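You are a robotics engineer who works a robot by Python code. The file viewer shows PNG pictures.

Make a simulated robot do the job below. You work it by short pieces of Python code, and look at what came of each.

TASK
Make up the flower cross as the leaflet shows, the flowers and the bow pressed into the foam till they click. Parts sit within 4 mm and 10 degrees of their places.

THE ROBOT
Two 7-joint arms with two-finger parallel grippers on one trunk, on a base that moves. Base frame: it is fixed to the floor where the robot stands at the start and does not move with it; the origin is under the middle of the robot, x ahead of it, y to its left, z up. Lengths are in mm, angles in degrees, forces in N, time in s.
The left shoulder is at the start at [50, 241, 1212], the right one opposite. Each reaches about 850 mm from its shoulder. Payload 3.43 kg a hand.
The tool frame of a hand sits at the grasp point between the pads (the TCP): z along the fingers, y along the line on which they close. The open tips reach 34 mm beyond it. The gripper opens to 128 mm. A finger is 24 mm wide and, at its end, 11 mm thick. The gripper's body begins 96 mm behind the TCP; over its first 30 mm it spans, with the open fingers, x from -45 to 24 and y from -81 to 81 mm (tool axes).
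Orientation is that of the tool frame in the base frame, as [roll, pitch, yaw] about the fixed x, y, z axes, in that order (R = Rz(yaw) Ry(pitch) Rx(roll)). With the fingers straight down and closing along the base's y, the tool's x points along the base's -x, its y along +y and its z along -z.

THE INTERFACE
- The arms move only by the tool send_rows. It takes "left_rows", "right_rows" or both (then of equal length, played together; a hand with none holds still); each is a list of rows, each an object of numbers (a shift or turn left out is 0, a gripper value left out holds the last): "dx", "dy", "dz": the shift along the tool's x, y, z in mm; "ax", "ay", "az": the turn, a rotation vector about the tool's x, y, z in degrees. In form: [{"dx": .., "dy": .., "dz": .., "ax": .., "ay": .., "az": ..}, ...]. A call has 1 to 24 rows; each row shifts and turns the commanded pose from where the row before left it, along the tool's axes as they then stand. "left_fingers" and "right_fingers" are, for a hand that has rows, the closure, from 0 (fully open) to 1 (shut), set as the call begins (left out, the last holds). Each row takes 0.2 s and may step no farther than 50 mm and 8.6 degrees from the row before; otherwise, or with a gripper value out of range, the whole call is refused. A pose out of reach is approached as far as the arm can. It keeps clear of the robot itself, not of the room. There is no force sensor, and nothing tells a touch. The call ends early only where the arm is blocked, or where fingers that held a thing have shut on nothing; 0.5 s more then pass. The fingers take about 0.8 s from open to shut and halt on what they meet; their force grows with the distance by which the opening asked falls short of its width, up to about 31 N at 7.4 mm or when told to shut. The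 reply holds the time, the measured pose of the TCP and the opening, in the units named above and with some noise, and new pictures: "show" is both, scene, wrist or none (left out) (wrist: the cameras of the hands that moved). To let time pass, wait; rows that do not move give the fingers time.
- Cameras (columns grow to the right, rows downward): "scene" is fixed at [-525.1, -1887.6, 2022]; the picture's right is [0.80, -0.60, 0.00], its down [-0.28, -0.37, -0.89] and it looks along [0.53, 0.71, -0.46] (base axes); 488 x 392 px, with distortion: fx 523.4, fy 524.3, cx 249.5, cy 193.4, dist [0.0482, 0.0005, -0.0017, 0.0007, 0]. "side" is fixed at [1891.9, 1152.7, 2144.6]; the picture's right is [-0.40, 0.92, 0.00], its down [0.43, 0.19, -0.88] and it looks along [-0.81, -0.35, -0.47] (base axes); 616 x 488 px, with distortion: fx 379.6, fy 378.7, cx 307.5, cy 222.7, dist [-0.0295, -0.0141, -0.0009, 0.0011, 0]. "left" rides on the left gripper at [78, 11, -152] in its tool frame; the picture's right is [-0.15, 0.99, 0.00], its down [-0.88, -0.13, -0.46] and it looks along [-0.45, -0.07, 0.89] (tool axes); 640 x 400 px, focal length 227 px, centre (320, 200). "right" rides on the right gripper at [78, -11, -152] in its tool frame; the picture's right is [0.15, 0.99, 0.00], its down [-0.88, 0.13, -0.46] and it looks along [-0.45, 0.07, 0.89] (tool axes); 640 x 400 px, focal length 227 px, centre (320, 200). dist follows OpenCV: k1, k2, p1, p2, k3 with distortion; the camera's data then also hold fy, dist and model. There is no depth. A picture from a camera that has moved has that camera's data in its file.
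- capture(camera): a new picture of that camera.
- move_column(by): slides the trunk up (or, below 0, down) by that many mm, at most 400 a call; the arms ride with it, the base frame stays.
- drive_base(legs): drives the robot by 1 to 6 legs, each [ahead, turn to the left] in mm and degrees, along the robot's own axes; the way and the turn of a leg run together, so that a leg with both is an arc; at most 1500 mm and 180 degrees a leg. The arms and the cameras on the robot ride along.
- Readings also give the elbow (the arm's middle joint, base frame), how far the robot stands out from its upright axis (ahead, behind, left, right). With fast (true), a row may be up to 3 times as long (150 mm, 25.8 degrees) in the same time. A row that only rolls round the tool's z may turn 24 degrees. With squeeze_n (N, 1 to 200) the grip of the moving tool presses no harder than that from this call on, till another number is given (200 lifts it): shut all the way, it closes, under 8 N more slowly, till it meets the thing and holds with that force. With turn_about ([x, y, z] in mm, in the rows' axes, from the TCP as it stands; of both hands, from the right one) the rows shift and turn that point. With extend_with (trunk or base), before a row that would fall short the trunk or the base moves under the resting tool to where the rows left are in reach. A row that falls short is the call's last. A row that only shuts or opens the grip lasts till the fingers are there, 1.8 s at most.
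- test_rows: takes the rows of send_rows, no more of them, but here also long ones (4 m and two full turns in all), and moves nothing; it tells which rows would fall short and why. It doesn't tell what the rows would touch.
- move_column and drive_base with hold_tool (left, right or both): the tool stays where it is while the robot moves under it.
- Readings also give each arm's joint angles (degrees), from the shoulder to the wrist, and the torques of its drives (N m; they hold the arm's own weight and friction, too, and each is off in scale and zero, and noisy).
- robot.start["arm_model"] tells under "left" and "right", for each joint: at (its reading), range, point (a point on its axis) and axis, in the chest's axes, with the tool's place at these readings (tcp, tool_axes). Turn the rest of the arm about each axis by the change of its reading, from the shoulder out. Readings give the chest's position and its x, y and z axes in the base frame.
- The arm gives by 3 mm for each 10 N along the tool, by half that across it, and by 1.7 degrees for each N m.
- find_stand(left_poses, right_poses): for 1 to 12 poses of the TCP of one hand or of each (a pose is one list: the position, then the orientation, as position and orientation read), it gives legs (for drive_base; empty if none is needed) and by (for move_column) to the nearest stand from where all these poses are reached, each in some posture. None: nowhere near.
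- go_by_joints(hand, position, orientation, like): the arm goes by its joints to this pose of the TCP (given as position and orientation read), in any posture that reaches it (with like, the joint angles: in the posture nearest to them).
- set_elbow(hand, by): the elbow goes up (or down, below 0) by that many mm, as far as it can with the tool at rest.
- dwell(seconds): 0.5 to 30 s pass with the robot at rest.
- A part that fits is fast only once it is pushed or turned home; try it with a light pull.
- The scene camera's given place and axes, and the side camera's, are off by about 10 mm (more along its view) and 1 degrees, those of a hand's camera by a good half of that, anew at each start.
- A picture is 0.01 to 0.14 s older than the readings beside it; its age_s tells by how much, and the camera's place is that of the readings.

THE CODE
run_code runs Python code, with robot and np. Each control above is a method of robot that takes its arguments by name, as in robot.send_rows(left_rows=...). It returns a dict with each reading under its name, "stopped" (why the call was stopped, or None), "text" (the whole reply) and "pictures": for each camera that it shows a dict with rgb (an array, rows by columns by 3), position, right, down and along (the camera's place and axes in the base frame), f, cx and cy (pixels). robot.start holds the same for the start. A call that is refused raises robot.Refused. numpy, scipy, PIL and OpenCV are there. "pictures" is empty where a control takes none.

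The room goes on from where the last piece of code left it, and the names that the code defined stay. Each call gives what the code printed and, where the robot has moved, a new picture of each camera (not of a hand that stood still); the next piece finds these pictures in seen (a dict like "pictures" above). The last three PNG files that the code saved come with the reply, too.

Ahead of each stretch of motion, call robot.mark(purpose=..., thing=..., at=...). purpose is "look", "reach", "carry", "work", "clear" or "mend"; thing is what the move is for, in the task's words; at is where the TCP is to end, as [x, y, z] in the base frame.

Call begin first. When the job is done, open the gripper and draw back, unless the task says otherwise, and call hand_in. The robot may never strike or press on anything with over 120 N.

Request:
begin()

```text
The code runs in /workdir/runs/start0.
time: 0.0
left_position: [372.4, -0.7, 1160.8]
left_orientation: [179.9, 0.0, -180.0]
left_gripper_width: 127.9
left_joint angles: [121.0, 13.1, -91.4, 94.5, 120.5, -93.3, 81.8]
left_joint torques: [13.29, 2.47, 5.59, -1.62, -0.04, 0.06, 0.18]
left_elbow: [311.3, 293.0, 1370.5]
right_position: [297.1, -412.8, 1133.2]
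right_orientation: [180.0, 0.1, -179.9]
right_gripper_width: 128.0
right_joint angles: [14.9, 93.4, 15.8, 120.2, -70.4, 114.3, -145.6]
right_joint torques: [5.76, 9.74, 4.63, -1.28, -0.01, -0.13, -0.13]
right_elbow: [63.9, -551.7, 1237.4]
trunk travel left (down, up): [-384.0, 18.0]
robot x, y, heading: [-2.9, 3.0, -0.1]
stands out: [417.0, 280.0, 343.0, 613.0]
chest position: [0.0, 0.4, 1213.0]
chest axes: [[1.0, 0.0, 0.0], [0.0, 1.0, 0.0], [0.0, 0.0, 1.0]]
at 0 s; pictures: scene, right, left, side
```

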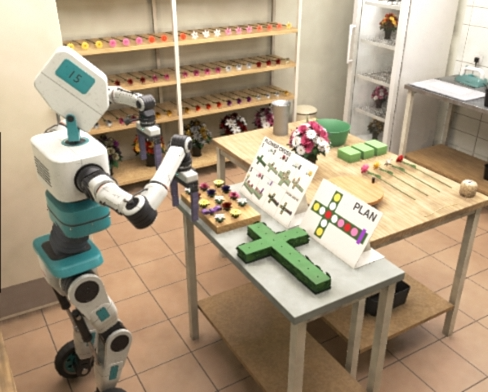

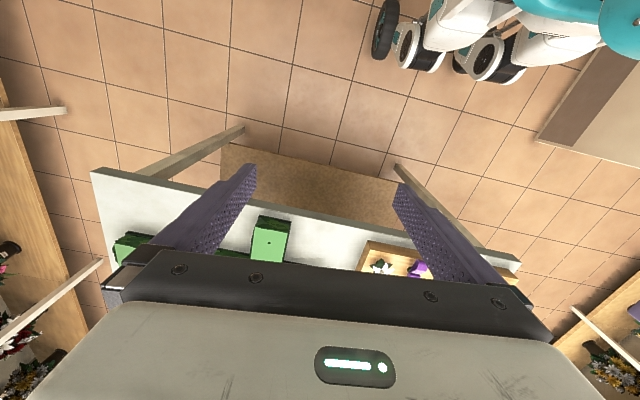

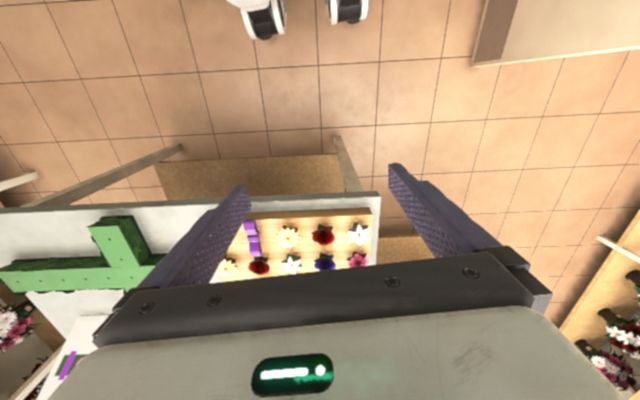

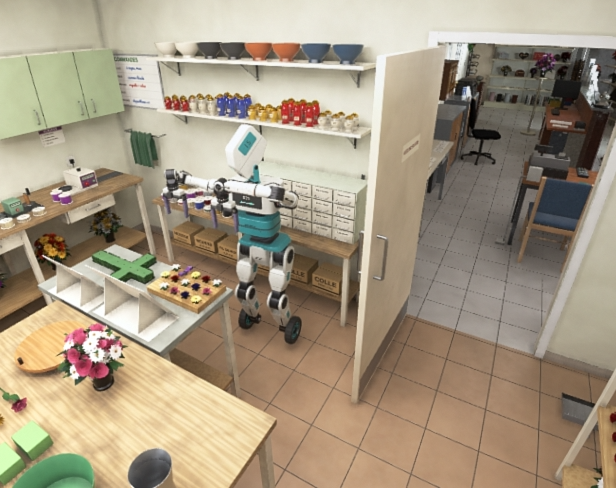

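```python
from PIL import Image
import cv2, json
print(robot.start.keys())
print(robot.start['arm_model'])
P=robot.start['pictures']
for k,p in P.items(): print(k,{a:b for a,b in p.items() if a!='rgb'})
def crop(p,box,s,name):
    im=Image.fromarray(p['rgb'] if isinstance(p,dict) else p).crop(box)
    im=im.resize((int(im.width*s),int(im.height*s)),Image.BICUBIC); im.save(name)
crop(P['scene'],(170,120,400,310),5,'a.png')
crop(P['side'],(30,230,250,360),5,'b.png')
crop(P['left'],(0,170,420,400),3,'c.png')
```

```text
dict_keys(['stopped', 'text', 'time', 'left_position', 'left_orientation', 'left_gripper_width', 'left_joint angles', 'left_joint torques', 'left_elbow', 'right_position', 'right_orientation', 'right_gripper_width', 'right_joint angles', 'right_joint torques', 'right_elbow', 'trunk travel left (down, up)', 'robot x, y, heading', 'stands out', 'chest position', 'chest axes', 'pictures', 'arm_model'])
{'left': {'at': [121.01, 13.11, -91.43, 94.45, 120.53, -93.25, 81.83], 'range': [[-66.0, 170.0], [-23.0, 147.0], [-147.0, 147.0], [2.0, 144.0], [-164.0, 164.0], [-115.0, 115.0], [-172.0, 172.0]], 'point': [[50.0, 176.7, 0.0], [50.0, 241.1, 0.0], [127.6, 262.2, 46.7], [312.9, 292.0, 157.4], [343.5, 200.1, 173.0], [372.4, -1.5, 184.5], [372.4, -1.5, 129.5]], 'axis': [[0.0, -1.0, 0.0], [-0.5151, 0.0, 0.8571], [-0.8348, -0.2268, -0.5017], [0.5101, 0.0243, -0.8597], [-0.1418, 0.9883, -0.0562], [-0.9899, -0.142, -0.0006], [-0.0005, -0.0005, 1.0]], 'slides': [False, False, False, False, False, False, False], 'tcp': [372.5, -1.4, -51.5], 'tool_axes': [[-1.0, 0.0001, -0.0005], [0.0001, 1.0, 0.0005], [0.0005, 0.0005, -1.0]]}, 'right': {'at': [14.86, 93.39, 15.79, 120.21, -70.42, 114.28, -145.57], 'range': [[-66.0, 170.0], [-23.0, 147.0], [-147.0, 147.0], [2.0, 144.0], [-164.0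, 164.0], [-115.0, 115.0], [-172.0, 172.0]], 'point': [[50.0, -176.8, 0.0], [50.0, -241.2, 0.0], [48.6, -334.0, 5.3], [62.5, -550.3, 27.9], [143.0, -517.8, 73.5], [296.3, -412.5, 157.4], [296.3, -412.5, 102.4]], 'axis': [[0.0, -1.0, 0.0], [-0.9666, 0.0, -0.2564], [-0.0152, -0.9982, 0.0572], [-0.5093, 0.057, 0.8587], [0.7513, 0.5162, 0.4113], [-0.5662, 0.8242, -0.0002], [0.0003, -0.0001, -1.0]], 'slides': [False, False, False, False, False, False, False], 'tcp': [296.3, -412.5, -78.6], 'tool_axes': [[-1.0, -0.001, -0.0003], [-0.001, 1.0, -0.0001], [0.0003, -0.0001, -1.0]]}}
scene {'position': array([ -525.1, -1887.6,  2022. ]), 'right': array([ 0.8025, -0.5966,  0.    ]), 'down': array([-0.2765, -0.372 , -0.8861]), 'along': array([ 0.5287,  0.7111, -0.4635]), 'f': 523.4, 'cx': 249.5, 'cy': 193.4, 'fy': 524.3, 'dist': array([ 0.0482,  0.0005, -0.0017,  0.0007,  0.    ]), 'model': 'radial', 'age_s': 0.12}
right {'position': array([ 220.5, -425.4, 1285.7]), 'right': array([-0.147 ,  0.9892,  0.0013]), 'down': array([0.8805, 0.1303, 0.4559]), 'along': array([ 0.4508,  0.0681, -0.89  ]), 'f': 226.7, 'cx': 320.0, 'cy': 200.0, 'age_s': 0.122}
left {'position': array([ 295.1,    9.9, 1312.7]), 'right': array([ 1.466e-01,  9.892e-01, -1.000e-04]), 'down': array([ 0.8805, -0.1304,  0.4558]), 'along': array([ 0.4508, -0.0669, -0.89  ]), 'f': 226.7, 'cx': 320.0, 'cy': 200.0, 'age_s': 0.101}
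side {'position': array([1891.9, 1152.7, 2144.6]), 'right': array([-0.3956,  0.9184,  0.    ]), 'down': array([ 0.4328,  0.1864, -0.882 ]), 'along': array([-0.81  , -0.349 , -0.4712]), 'f': 379.6, 'cx': 307.5, 'cy': 222.7, 'fy': 378.7, 'dist': array([-0.0295, -0.0141, -0.0009,  0.0011,  0.    ]), 'model': 'radial', 'age_s': 0.129}
at 0 s; pictures: a.png, b.png, c.png
```

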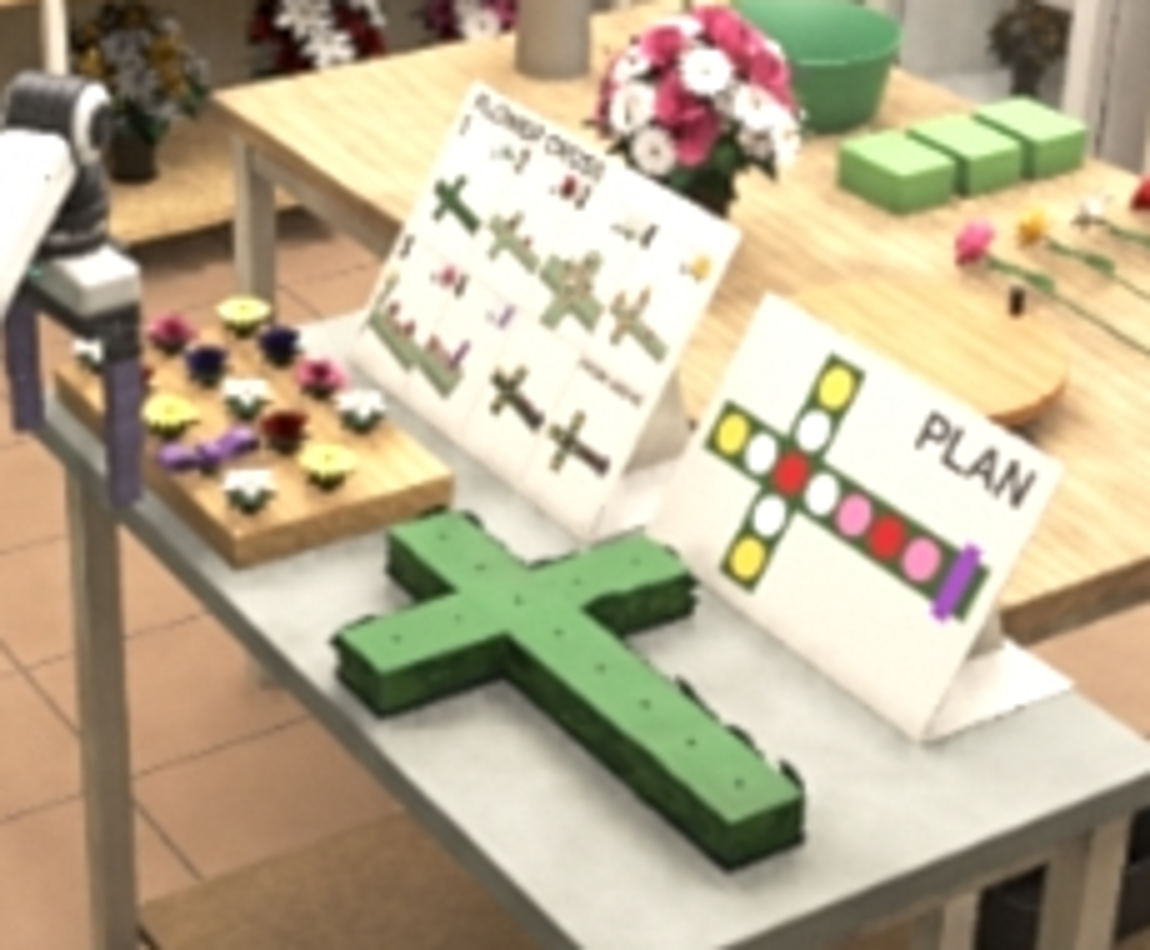

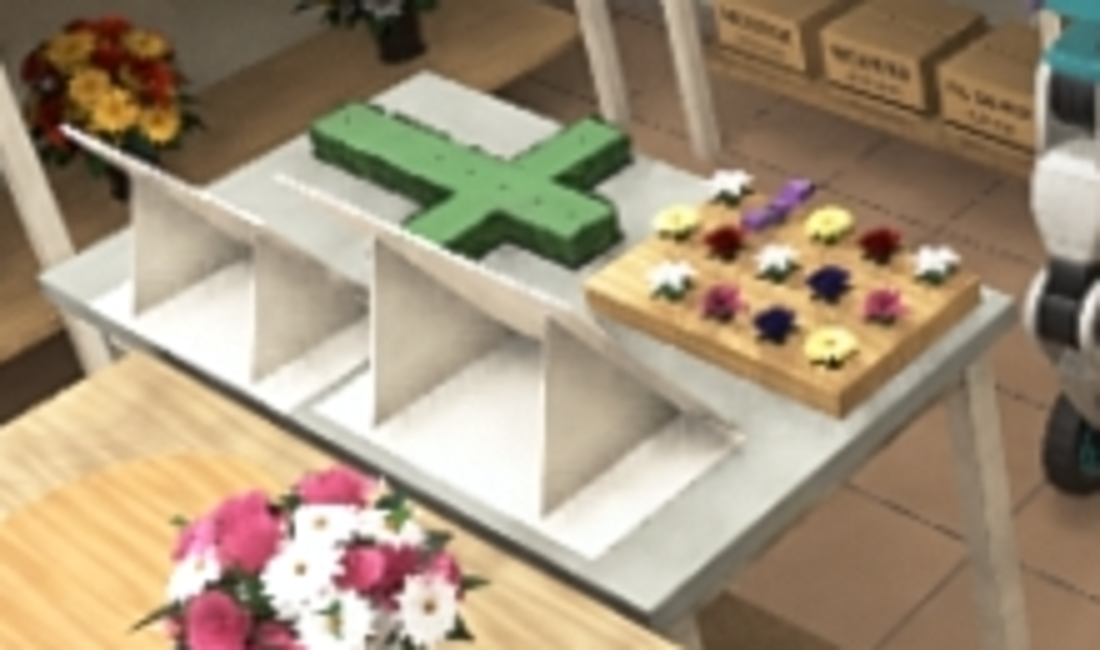

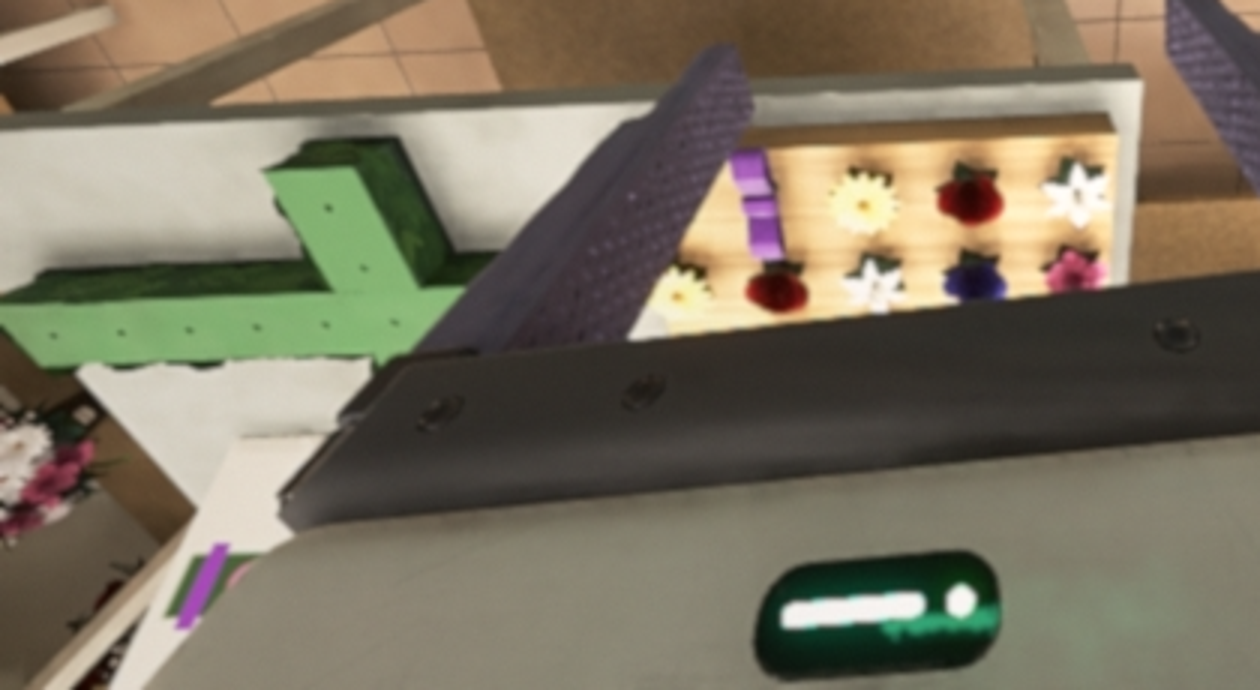

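```python
from scipy.spatial.transform import Rotation as Rot
from scipy.optimize import least_squares
def avg(cam,n=8):
    ps=[robot.capture(camera=cam)['pictures'][cam] for i in range(n)]
    p=dict(ps[-1]); p['rgb']=np.mean([q['rgb'].astype(float) for q in ps],0).round().astype(np.uint8)
    for k in ['position','right','down','along']: p[k]=np.mean([q[k] for q in ps],0)
    return p
S0={c:avg(c,8) for c in ['scene','side','left','right']}
def ray(p,uv):
    K=np.array([[p['f'],0,p['cx']],[0,p.get('fy',p['f']),p['cy']],[0,0,1]])
    d=np.array(p.get('dist',np.zeros(5)),float)
    n=cv2.undistortPoints(np.array([[uv]],float),K,d)[0,0]
    v=n[0]*np.array(p['right'])+n[1]*np.array(p['down'])+np.array(p['along'])
    return np.array(p['position'],float),v/np.linalg.norm(v)
def proj(p,X):
    X=np.atleast_2d(np.array(X,float))-p['position']
    c=np.stack([X@p['right'],X@p['down'],X@p['along']],1)
    K=np.array([[p['f'],0,p['cx']],[0,p.get('fy',p['f']),p['cy']],[0,0,1]])
    d=np.array(p.get('dist',np.zeros(5)),float)
    return cv2.projectPoints(c,np.zeros(3),np.zeros(3),K,d)[0][:,0]
def onz(p,uv,z):
    o,v=ray(p,uv); return o+v*(z-o[2])/v[2]
def tri(obs):
    A=np.zeros((3,3));b=np.zeros(3);R=[]
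    for p,uv in obs:
        o,v=ray(p,uv);M=np.eye(3)-np.outer(v,v);A+=M;b+=M@o;R.append((o,M))
    X=np.linalg.solve(A,b)
    return X,[round(float(np.linalg.norm(M@(X-o))),1) for o,M in R]
crop(S0['scene'],(235,130,325,232),11,'a.png')
crop(S0['scene'],(175,165,340,300),7,'b.png')
crop(S0['side'],(85,235,235,320),8,'c.png')
print(robot.capture(camera='scene')['text'])
```

```text
taken
at 0 s; pictures: a.png, b.png, c.png
```

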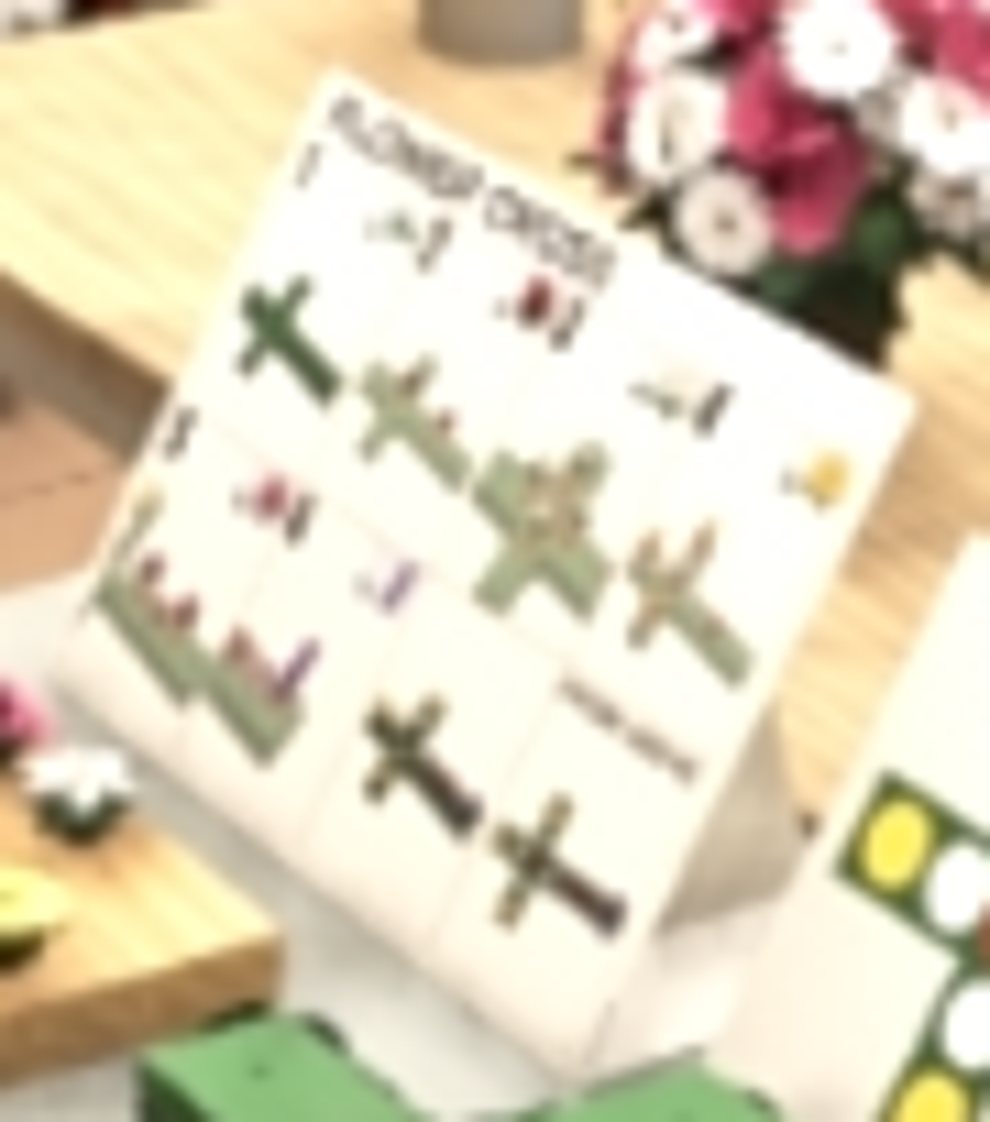

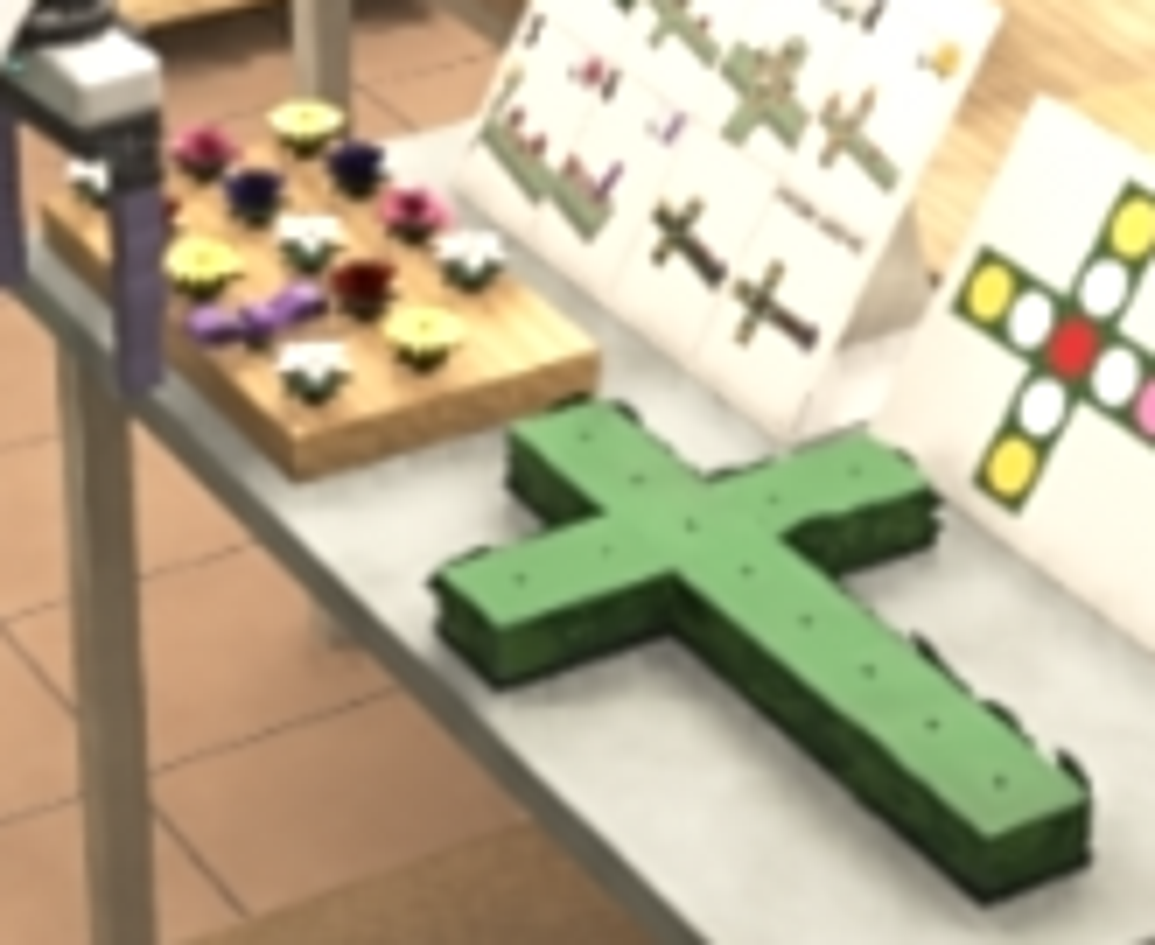

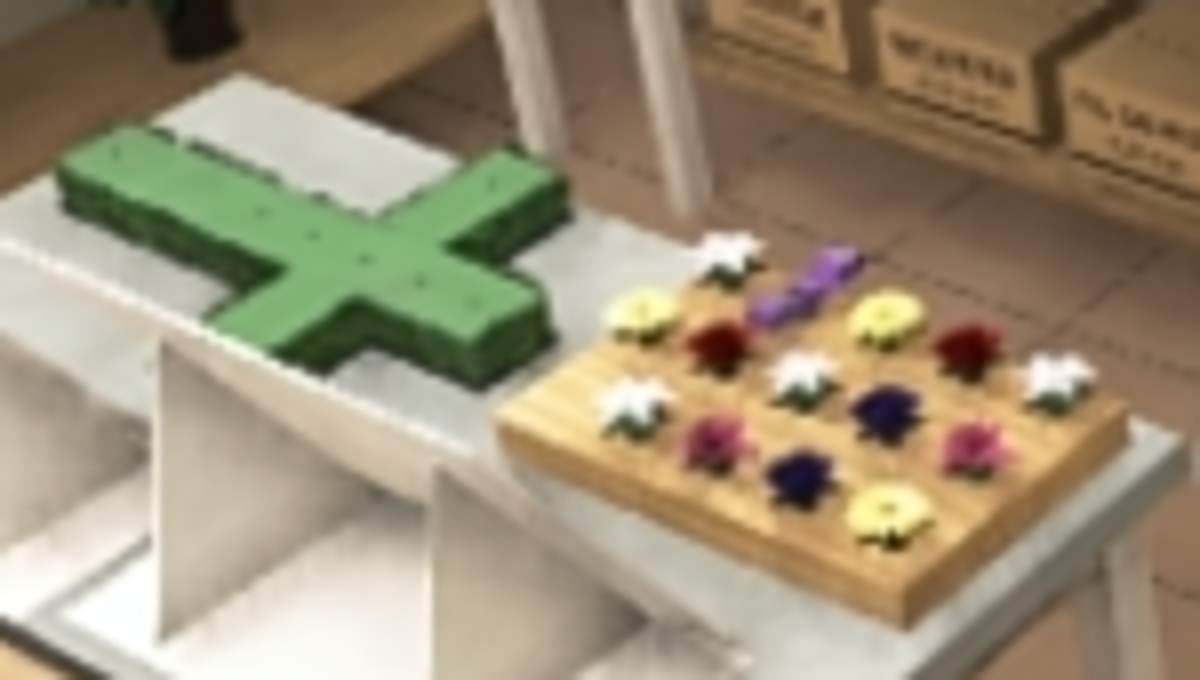

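```python
def c2p(box,s): return lambda x,y:(box[0]+x/s-0.5,box[1]+y/s-0.5)
sc=c2p((175,165),7); sd=c2p((85,235),8); lf=c2p((0,170),3)
A,B,L,R=S0['scene'],S0['side'],S0['left'],S0['right']
holes={'top2':(sc(586,435),sd(474,303),None),'top1':(sc(637,479),sd(420,281),None),'c':(sc(690,524),sd(365,259),lf(395,322)),
'b1':(sc(746,570),sd(313,235),lf(326,325)),'b2':(sc(807,620),sd(263,211),lf(257,328)),'b3':(sc(868,670),None,lf(189,330)),'b4':(sc(933,724),None,lf(121,333)),'b5':(sc(1000,781),sd(117,151),lf(53,336)),
'n2':(sc(520,579),sd(492,184),lf(328,208)),'n1':(sc(606,550),None,lf(364,268))}
for k,v in holes.items():
    X,e=tri([(p,u) for p,u in zip((A,B,L),v) if u is not None]); print(k,X.round(1),e)
fl={'W_n0':(sc(313,362),sd(728,248),None),'bow':(sc(256,312),sd(804,285),lf(760,207)),'Y_n2':(sc(202,258),sd(886,312),lf(864,204)),'R_n3':(None,sd(967,342),lf(970,202)),'W_n4':(None,sd(1057,372),lf(1077,195)),
'Y_m0':(sc(422,327),sd(643,308),lf(680,295)),'R_m1':(sc(362,277),sd(720,340),lf(777,293)),'W_m2':(sc(311,233),sd(803,368),lf(875,288)),'B_m3':(sc(254,187),sd(886,405),lf(975,283)),'P_m4':(sc(204,145),sd(975,442),lf(1076,273)),
'W_f1':(sc(470,250),sd(636,398),None),'P_f2':(sc(413,207),sd(716,436),None),'B_f3':(sc(356,160),sd(800,470),None),'Y_f4':(sc(305,120),sd(890,508),None),
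'trayc':(sc(598,349),sd(497,412),None),'trayn0':(sc(296,437),None,None),'trayn4':(sc(42,200),sd(1128,402),lf(1116,133)),'tab':(None,sd(1183,438),lf(1143,80))}
for k,v in fl.items():
    o=[(p,u) for p,u in zip((A,B,L),v) if u is not None]
    if len(o)>1: X,e=tri(o); print(k,X.round(1),e)
sc5=c2p((170,120),5); sd5=c2p((30,230),5)
for k,v in {'leafTR':(sc5(742,232),sd5(275,178)),'leafTL':(sc5(476,83),sd5(630,345)),'planTR':(sc5(1060,462),sd5(62,128)),'leafBL':(sc5(348,358),sd5(742,440))}.items():
    X,e=tri([(A,v[0]),(B,v[1])]); print(k,X.round(1),e)
crop(R,(80,140,540,330),2.7,'a.png')
crop(L,(200,170,400,290),6,'b.png')
```

```text
top2 [ 635.3 -401.5  878.3] [7.9, 7.9]
top1 [ 629.9 -458.1  877.8] [8.1, 8.1]
c [ 634.8 -511.5  887.2] [19.2, 4.4, 18.0]
b1 [ 628.9 -568.8  888.3] [19.1, 4.1, 17.7]
b2 [ 623.  -626.9  889. ] [18.6, 2.9, 17.7]
b3 [ 615.  -683.1  891.1] [17.5, 17.5]
b4 [ 609.8 -740.8  891.2] [17.6, 17.6]
b5 [ 606.8 -799.   889.1] [18.5, 3.7, 17.6]
n2 [ 520.1 -501.6  886.8] [18.0, 4.4, 17.5]
n1 [ 574.7 -505.3  890.4] [17.8, 17.8]
W_n0 [ 530.2 -259.9  898.7] [5.1, 5.1]
bow [ 553.9 -175.8  903.3] [18.8, 1.1, 18.1]
Y_n2 [560.6 -99.9 906.2] [17.8, 0.3, 17.8]
R_n3 [579.7 -21.9 917.8] [5.5, 5.5]
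W_n4 [584.4  54.  917.9] [6.1, 6.1]
Y_m0 [ 623.5 -257.8  906.9] [18.9, 2.4, 17.9]
R_m1 [ 631.  -182.7  907.2] [20.0, 3.0, 18.8]
W_m2 [ 637.2 -109.1  906.9] [18.9, 0.4, 18.7]
B_m3 [644.5 -32.6 905.9] [19.5, 1.9, 18.6]
P_m4 [651.1  43.8 903.2] [17.5, 1.7, 16.6]
W_f1 [ 694.2 -198.1  897. ] [6.0, 6.0]
P_f2 [ 701.9 -123.6  894.3] [6.3, 6.3]
B_f3 [708.7 -47.6 895.8] [6.8, 6.8]
Y_f4 [715.7  28.  893.9] [5.4, 5.4]
trayc [ 716.  -307.1  866.6] [6.8, 6.8]
trayn4 [547.5  86.5 874.2] [17.6, 1.4, 18.0]
tab [538.3 116.9 847.8] [4.7, 4.7]
leafTR [ 924.1 -442.1 1096.6] [10.6, 10.6]
leafTL [ 972.3   19.9 1073.2] [11.5, 11.5]
planTR [ 909.8 -809.8 1047.6] [12.1, 12.1]
leafBL [814.1 -14.2 829.6] [8.5, 8.5]
at 0 s; pictures: a.png, b.png
```

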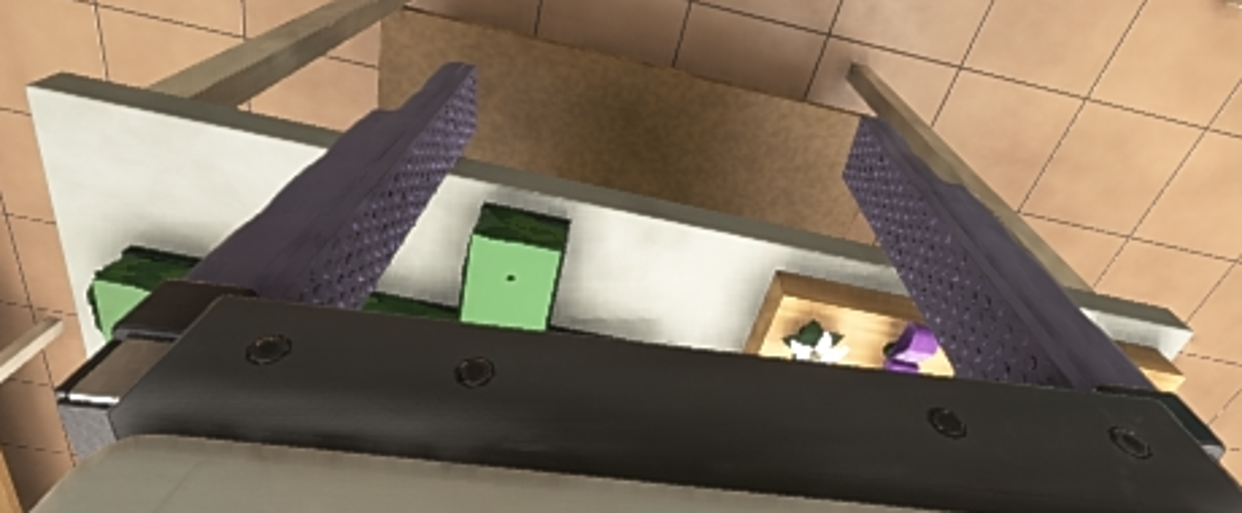

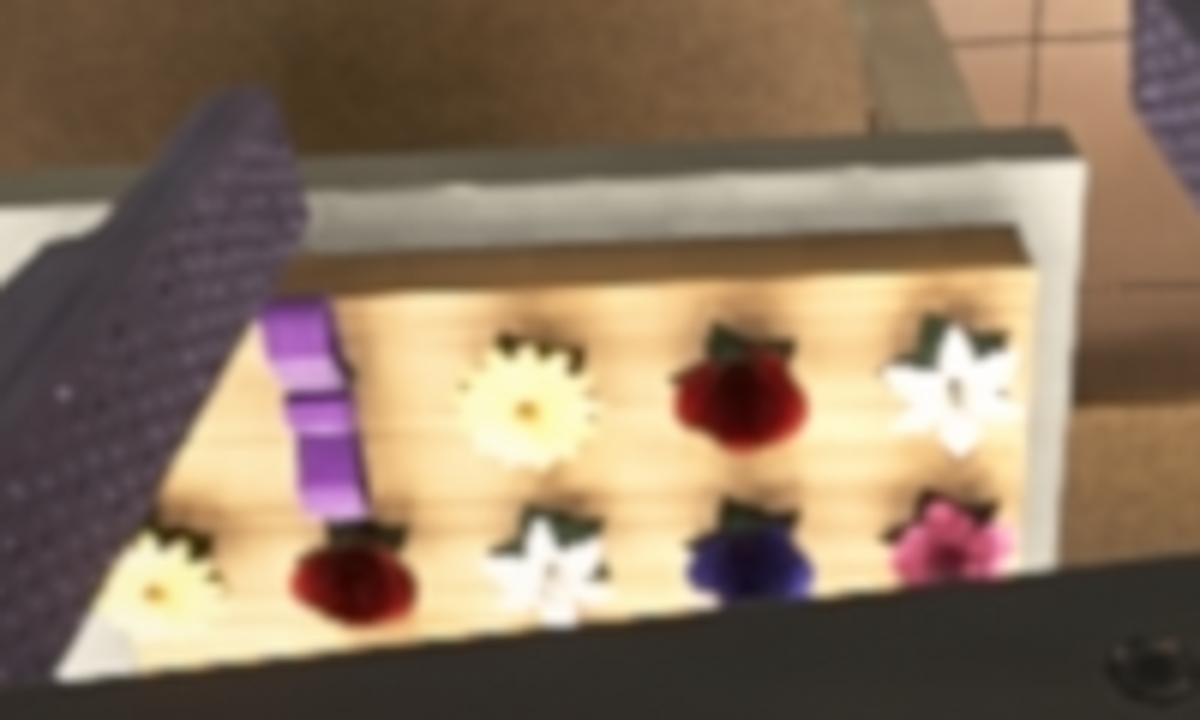

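```python
AM=robot.start['arm_model']
def fk(q,hand='right',full=False):
    m=AM[hand];Rm=np.eye(3);t=np.zeros(3);pts=[];axs=[]
    for i in range(7):
        a=np.array(m['axis'][i]);a=a/np.linalg.norm(a);p=np.array(m['point'][i])
        pts.append(Rm@p+t);axs.append(Rm@a)
        Ri=Rot.from_rotvec(a*np.radians(q[i]-m['at'][i])).as_matrix()
        t=t+Rm@(p-Ri@p);Rm=Rm@Ri
    X=Rm@np.array(m['tcp'])+t;Rt=Rm@np.array(m['tool_axes']).T
    return (X,Rt,np.array(pts),np.array(axs)) if full else (X,Rt)
def Rdown(yaw): return Rot.from_euler('xyz',[180,0,180+yaw],degrees=True).as_matrix()
def ik(X,Rt,q0,hand='right'):
    rg=np.array(AM[hand]['range'])
    def f(q):
        x,r=fk(q,hand);return np.r_[x-X,300*Rot.from_matrix(r@Rt.T).as_rotvec(),0.02*(q-q0)]
    s=least_squares(f,np.clip(q0,rg[:,0]+1,rg[:,1]-1),bounds=(rg[:,0],rg[:,1]));return s.x,np.linalg.norm(s.fun[:6])
T=[[716,28,900],[584,54,900],[530,-260,900],[750,-525,910],[520,-502,910],[607,-799,910]]
print(robot.find_stand(right_poses=[t+[180,0,174] for t in T]+[[t[0],t[1],990,180,0,174] for t in T]))
q0=np.array(AM['right']['at'])
for bx,by,h in [(220,-100,0),(190,-110,10),(230,-90,-5)]:
    Rb=Rot.from_euler('z',h,degrees=True).as_matrix()
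    print(bx,by,h)
    for t in T:
        X=Rb.T@(np.array(t)-[bx,by,1213]);q,e=ik(X,Rb.T@Rdown(-6),q0)
        print(t,q.round(0),round(e,1))
crop(A,(10,30,260,392),3,'a.png');crop(B,(150,110,330,360),4,'b.png')
```

```text
{'stopped': None, 'text': 'legs: [[0.0, -45.0], [212.1, 0.0], [0.0, 75.0]]\nby: 0.0', 'legs': [[0.0, -45.0], [212.1, 0.0], [0.0, 75.0]], 'by': 0.0, 'pictures': {}}
220 -100 0
[716, 28, 900] [-66. 147.  59. 115. -80.  45. -99.] 238.2
[584, 54, 900] [-66. 147.  62. 127. -84.  45. -85.] 233.6
[530, -260, 900] [  37.   38.  -51.  132. -121.  115. -101.] 0.0
[750, -525, 910] [  51.   45.  -34.   72. -124.  104. -165.] 0.0
[520, -502, 910] [ -20.   69.   17.  128. -108.   99. -144.] 0.0
[607, -799, 910] [ -44.   98.   23.   78.  -90.   68. -172.] 80.6
190 -110 10
[716, 28, 900] [  65.  -12.  -54.   48. -136.  100. -117.] 0.0
[584, 54, 900] [  53.  -11.  -59.   77. -138.  111.  -96.] 0.0
[530, -260, 900] [  29.   44.  -40.  135. -121.  115.  -99.] 0.0
[750, -525, 910] [  42.   56.  -26.   75. -120.  102. -163.] 0.0
[520, -502, 910] [ -31.   54.   37.  129. -114.  109. -149.] 0.0
[607, -799, 910] [  45.   99.  -67.   80.  -90.   67. -172.] 81.0
230 -90 -5
[716, 28, 900] [ -66.  147.   60.  117.  -81.   44. -101.] 256.8
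[584, 54, 900] [-66. 147.  63. 129. -85.  44. -88.] 248.1
[530, -260, 900] [-66. 147.  48. 131. -93.  55. -87.] 6.4
[750, -525, 910] [  56.   39.  -37.   67. -126.  104. -168.] 0.0
[520, -502, 910] [  -1.   76.   -5.  125. -105.   93. -144.] 0.0
[607, -799, 910] [ 114.   77. -134.   76.  -90.   68. -172.] 85.3
at 0 s; pictures: scene, side, a.png, b.png
```

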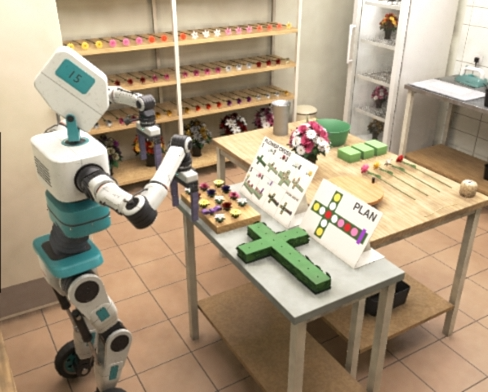

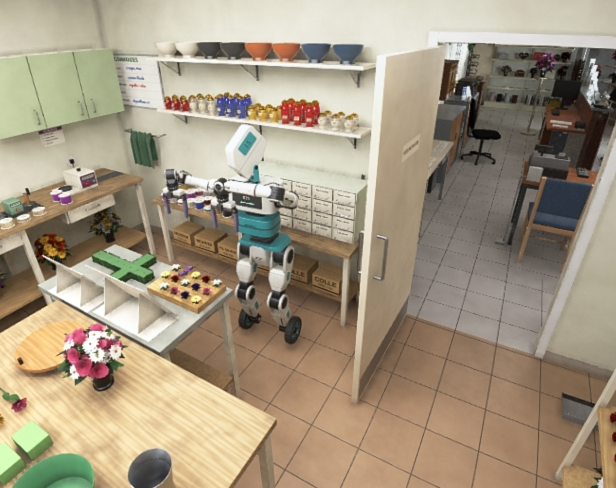

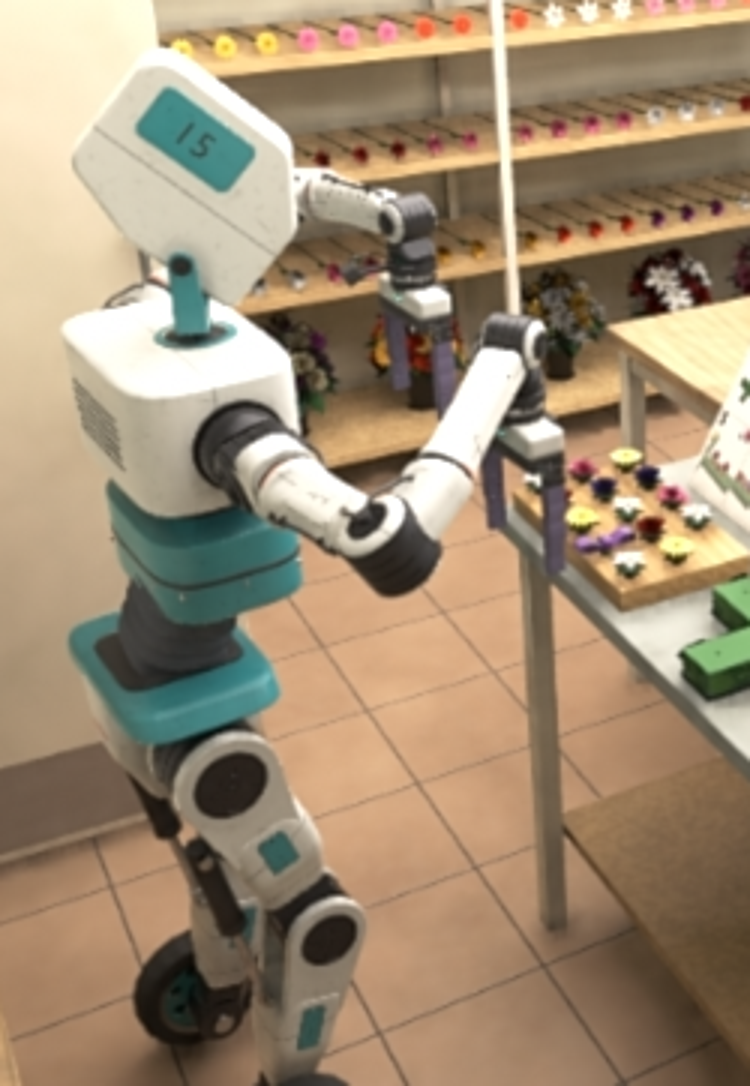

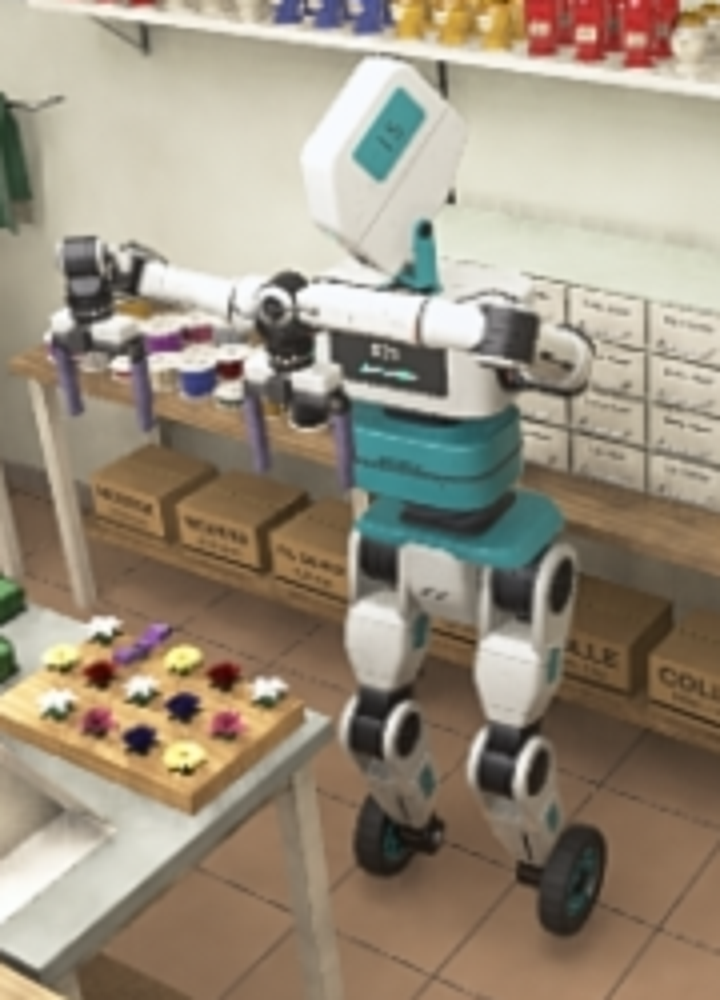

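```python
print('bench leg',onz(B,(343,325),0).round(),'bench leg2',onz(B,(172,263),0).round(),'door edge',onz(B,(357,402),0).round(),onz(L,(473,65),0).round(), 'table leg',onz(B,(238,400),0).round(),onz(L,(337,138),0).round(),onz(L,(181,147),0).round())
print('table edge',[onz(R,u,848).round() for u in [(90,172),(521,262)]])
print(tri([(R,(80+510/2.7-.5,140+278/2.7-.5)),(L,lf(328,208))]))
def endpose(legs):
    x=y=h=0
    for a,t in legs:
        for i in range(100):
            h+=t/200;x+=a/100*np.cos(np.radians(h));y+=a/100*np.sin(np.radians(h));h+=t/200
    return round(x),round(y),round(h)
for legs in ([[40,-45],[100,0],[90,60]],[[30,-42],[130,0],[70,57]]):print(endpose(legs))
bx,by,h=180,-125,15
Rb=Rot.from_euler('z',h,degrees=True).as_matrix()
qs=np.array([45,35,-40,95,-120,105,-90.])
for t,yw in [([716,28,900],-36),([716,28,980],-66),([584,54,900],-66),([530,-260,900],-66),([530,-260,980],-36),([554,-176,900],-186),([750,-525,910],-36),([520,-502,910],-36),([520,-502,990],-36),([610,-741,910],-66),([607,-799,910],-186)]:
    X=Rb.T@(np.array(t)-[bx,by,1213]);qq=qs.copy();qq[6]=-140-yw;q,e=ik(X,Rb.T@Rdown(yw),qq);print(t,yw,q.round(0),round(e,1))
```

```text
bench leg [-312.  511.    0.] bench leg2 [ -465. -1345.     0.] door edge [318. 818.   0.] [324. 777.   0.] table leg [608. 113.   0.] [581.  65.   0.] [ 499. -837.    0.]
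table edge [array([ 447., -865.,  848.]), array([542., 136., 848.])]
(array([ 523.06580274, -487.25642509,  912.43625898]), [1.2, 1.2])
(190, -108, 15)
(189, -113, 15)
[716, 28, 900] -36 [  65.   -7.  -53.   49. -135.  100.  -85.] 0.0
[716, 28, 980] -66 [  72.   -7.  -50.   52. -132.  109.  -53.] 0.0
[584, 54, 900] -66 [  53.   -8.  -56.   77. -139.  112.  -35.] 0.0
[530, -260, 900] -66 [  25.   46.  -36.  136. -121.  115.  -37.] 0.0
[530, -260, 980] -36 [ 49.  52. -44. 138. -98. 115. -55.] 0.0
[554, -176, 900] -186 [  41.   33.  -51.  124. -122.  115.   90.] 0.0
[750, -525, 910] -36 [  38.   65.  -28.   78. -112.   97. -128.] 0.0
[520, -502, 910] -36 [ -31.   45.   43.  132. -118.  115. -121.] 0.0
[520, -502, 990] -36 [ -41.   60.   60.  133.  -97.  115. -111.] 0.0
[610, -741, 910] -66 [  -8.   58.   45.   73. -132.  109. -138.] 0.0
[607, -799, 910] -186 [  -6.   66.   41.   56. -130.  102.  -28.] 0.0
at 0 s; pictures: none, as the robot has not moved
```

```python
legs=[[35,-50],[105,0],[65,68]]
print(endpose(legs))
robot.mark(purpose='reach',thing='flowers on the tray',at=[568,-412,1133])
r=robot.drive_base(legs=legs);print(r['text'])
```

```text
(157, -112, 18)
time: 6.5
left_position: [512.3, 11.7, 1160.2]
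left_orientation: [-180.0, -0.1, -160.8]
left_gripper_width: 127.9
left_joint angles: [120.9, 13.2, -91.4, 94.6, 120.4, -93.3, 81.9]
left_joint torques: [13.58, 2.14, 5.35, -1.67, 0.03, 0.01, 0.13]
left_elbow: [360.5, 270.5, 1368.2]
right_position: [575.3, -402.6, 1133.3]
right_orientation: [-180.0, 0.0, -160.6]
right_gripper_width: 128.0
right_joint angles: [15.0, 93.4, 15.7, 120.3, -70.4, 114.4, -145.5]
right_joint torques: [6.34, 9.4, 4.56, -0.99, -0.08, -0.08, -0.13]
right_elbow: [401.4, -610.6, 1240.9]
trunk travel left (down, up): [-384.0, 17.0]
robot x, y, heading: [161.6, -111.1, 19.2]
stands out: [417.0, 280.0, 344.0, 613.0]
chest position: [160.9, -110.3, 1213.3]
chest axes: [[0.9441, 0.3295, 0.0001], [-0.3295, 0.9441, 0.0003], [0.0, -0.0003, 1.0]]
at 6 s; pictures: scene, right, left, side
```

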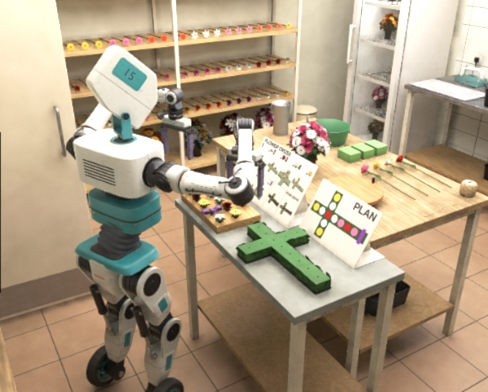

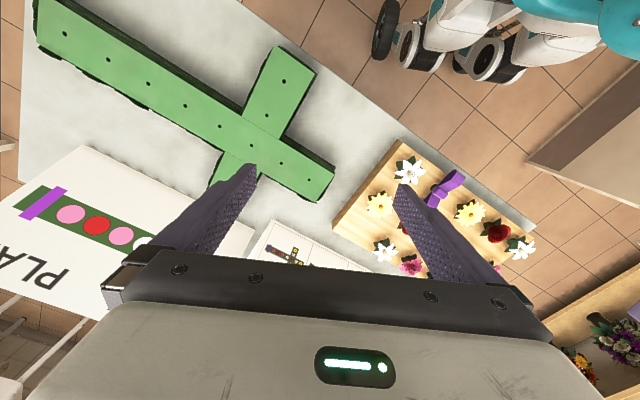

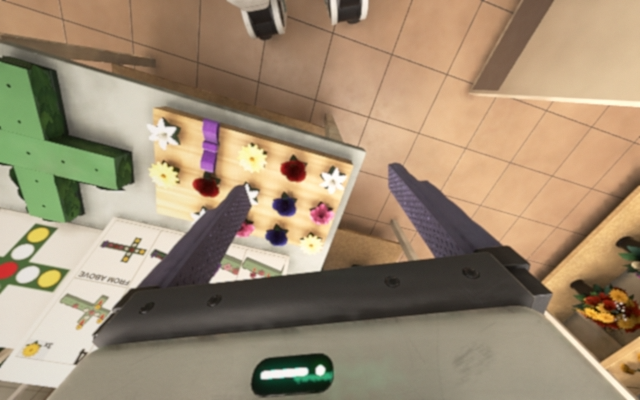

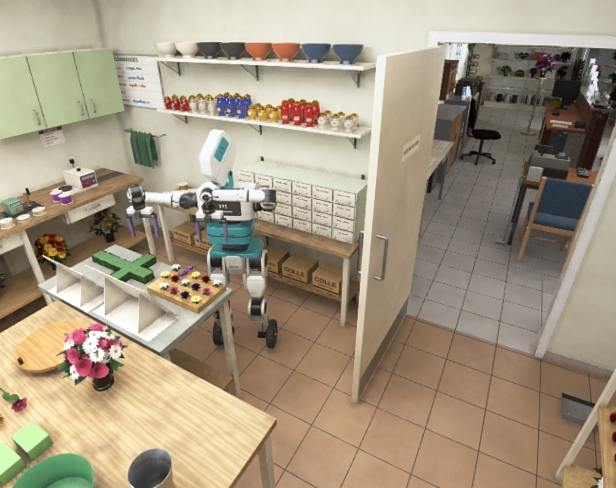

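```python
c=robot.capture(camera='right');print(c.keys())
cs=[robot.capture(camera='right')['pictures']['right'] for i in range(6)]
for p in cs: print(p['position'],p['right'],p['along'],p['age_s'])
print(np.std([p['rgb'].astype(float) for p in cs],0).mean())
S1={c:avg(c,6) for c in ['left','right']}
Rt=Rot.from_euler('xyz',r['right_orientation'],degrees=True).as_matrix()
p=S1['right'];print(Rt.T@(p['position']-r['right_position']),Rt.T@np.stack([p['right'],p['down'],p['along']],1))
Rt=Rot.from_euler('xyz',robot.start['right_orientation'],degrees=True).as_matrix()
p=P['right'];print(Rt.T@(p['position']-robot.start['right_position']),Rt.T@np.stack([p['right'],p['down'],p['along']],1))
crop(S1['right'],(320,130,550,290),5,'a.png');crop(S1['right'],(10,0,350,280),3.5,'b.png');crop(S1['left'],(0,90,380,400),3,'c.png')
```

```text
dict_keys(['stopped', 'text', 'taken', 'pictures'])
[ 507.3 -439.8 1285.5] [-0.4644  0.8856 -0.0014] [ 0.4041  0.2105 -0.8902] 0.132
[ 507.3 -439.8 1285.5] [-0.4644  0.8856 -0.0014] [ 0.4041  0.2105 -0.8902] 0.132
[ 507.3 -439.8 1285.5] [-0.4644  0.8856 -0.0014] [ 0.4041  0.2105 -0.8902] 0.132
[ 507.3 -439.8 1285.5] [-0.4644  0.8856 -0.0014] [ 0.4041  0.2105 -0.8902] 0.132
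[ 507.3 -439.8 1285.5] [-0.4644  0.8856 -0.0014] [ 0.4041  0.2105 -0.8902] 0.132
[ 507.3 -439.8 1285.5] [-0.4644  0.8856 -0.0014] [ 0.4041  0.2105 -0.8902] 0.132
3.595210722426778
[  76.49553485  -12.50092591 -152.2       ] [[ 0.1438707  -0.88080738 -0.45107619]
 [ 0.98957362  0.12884553  0.06432206]
 [ 0.0014     -0.4557      0.8902    ]]
[  76.35559519  -12.46628866 -152.63349806] [[ 0.14527081 -0.88152043 -0.44936414]
 [ 0.98945506  0.12876304  0.0673131 ]
 [-0.00155355 -0.45436215  0.89078564]]
at 6 s; pictures: a.png, b.png, c.png
```

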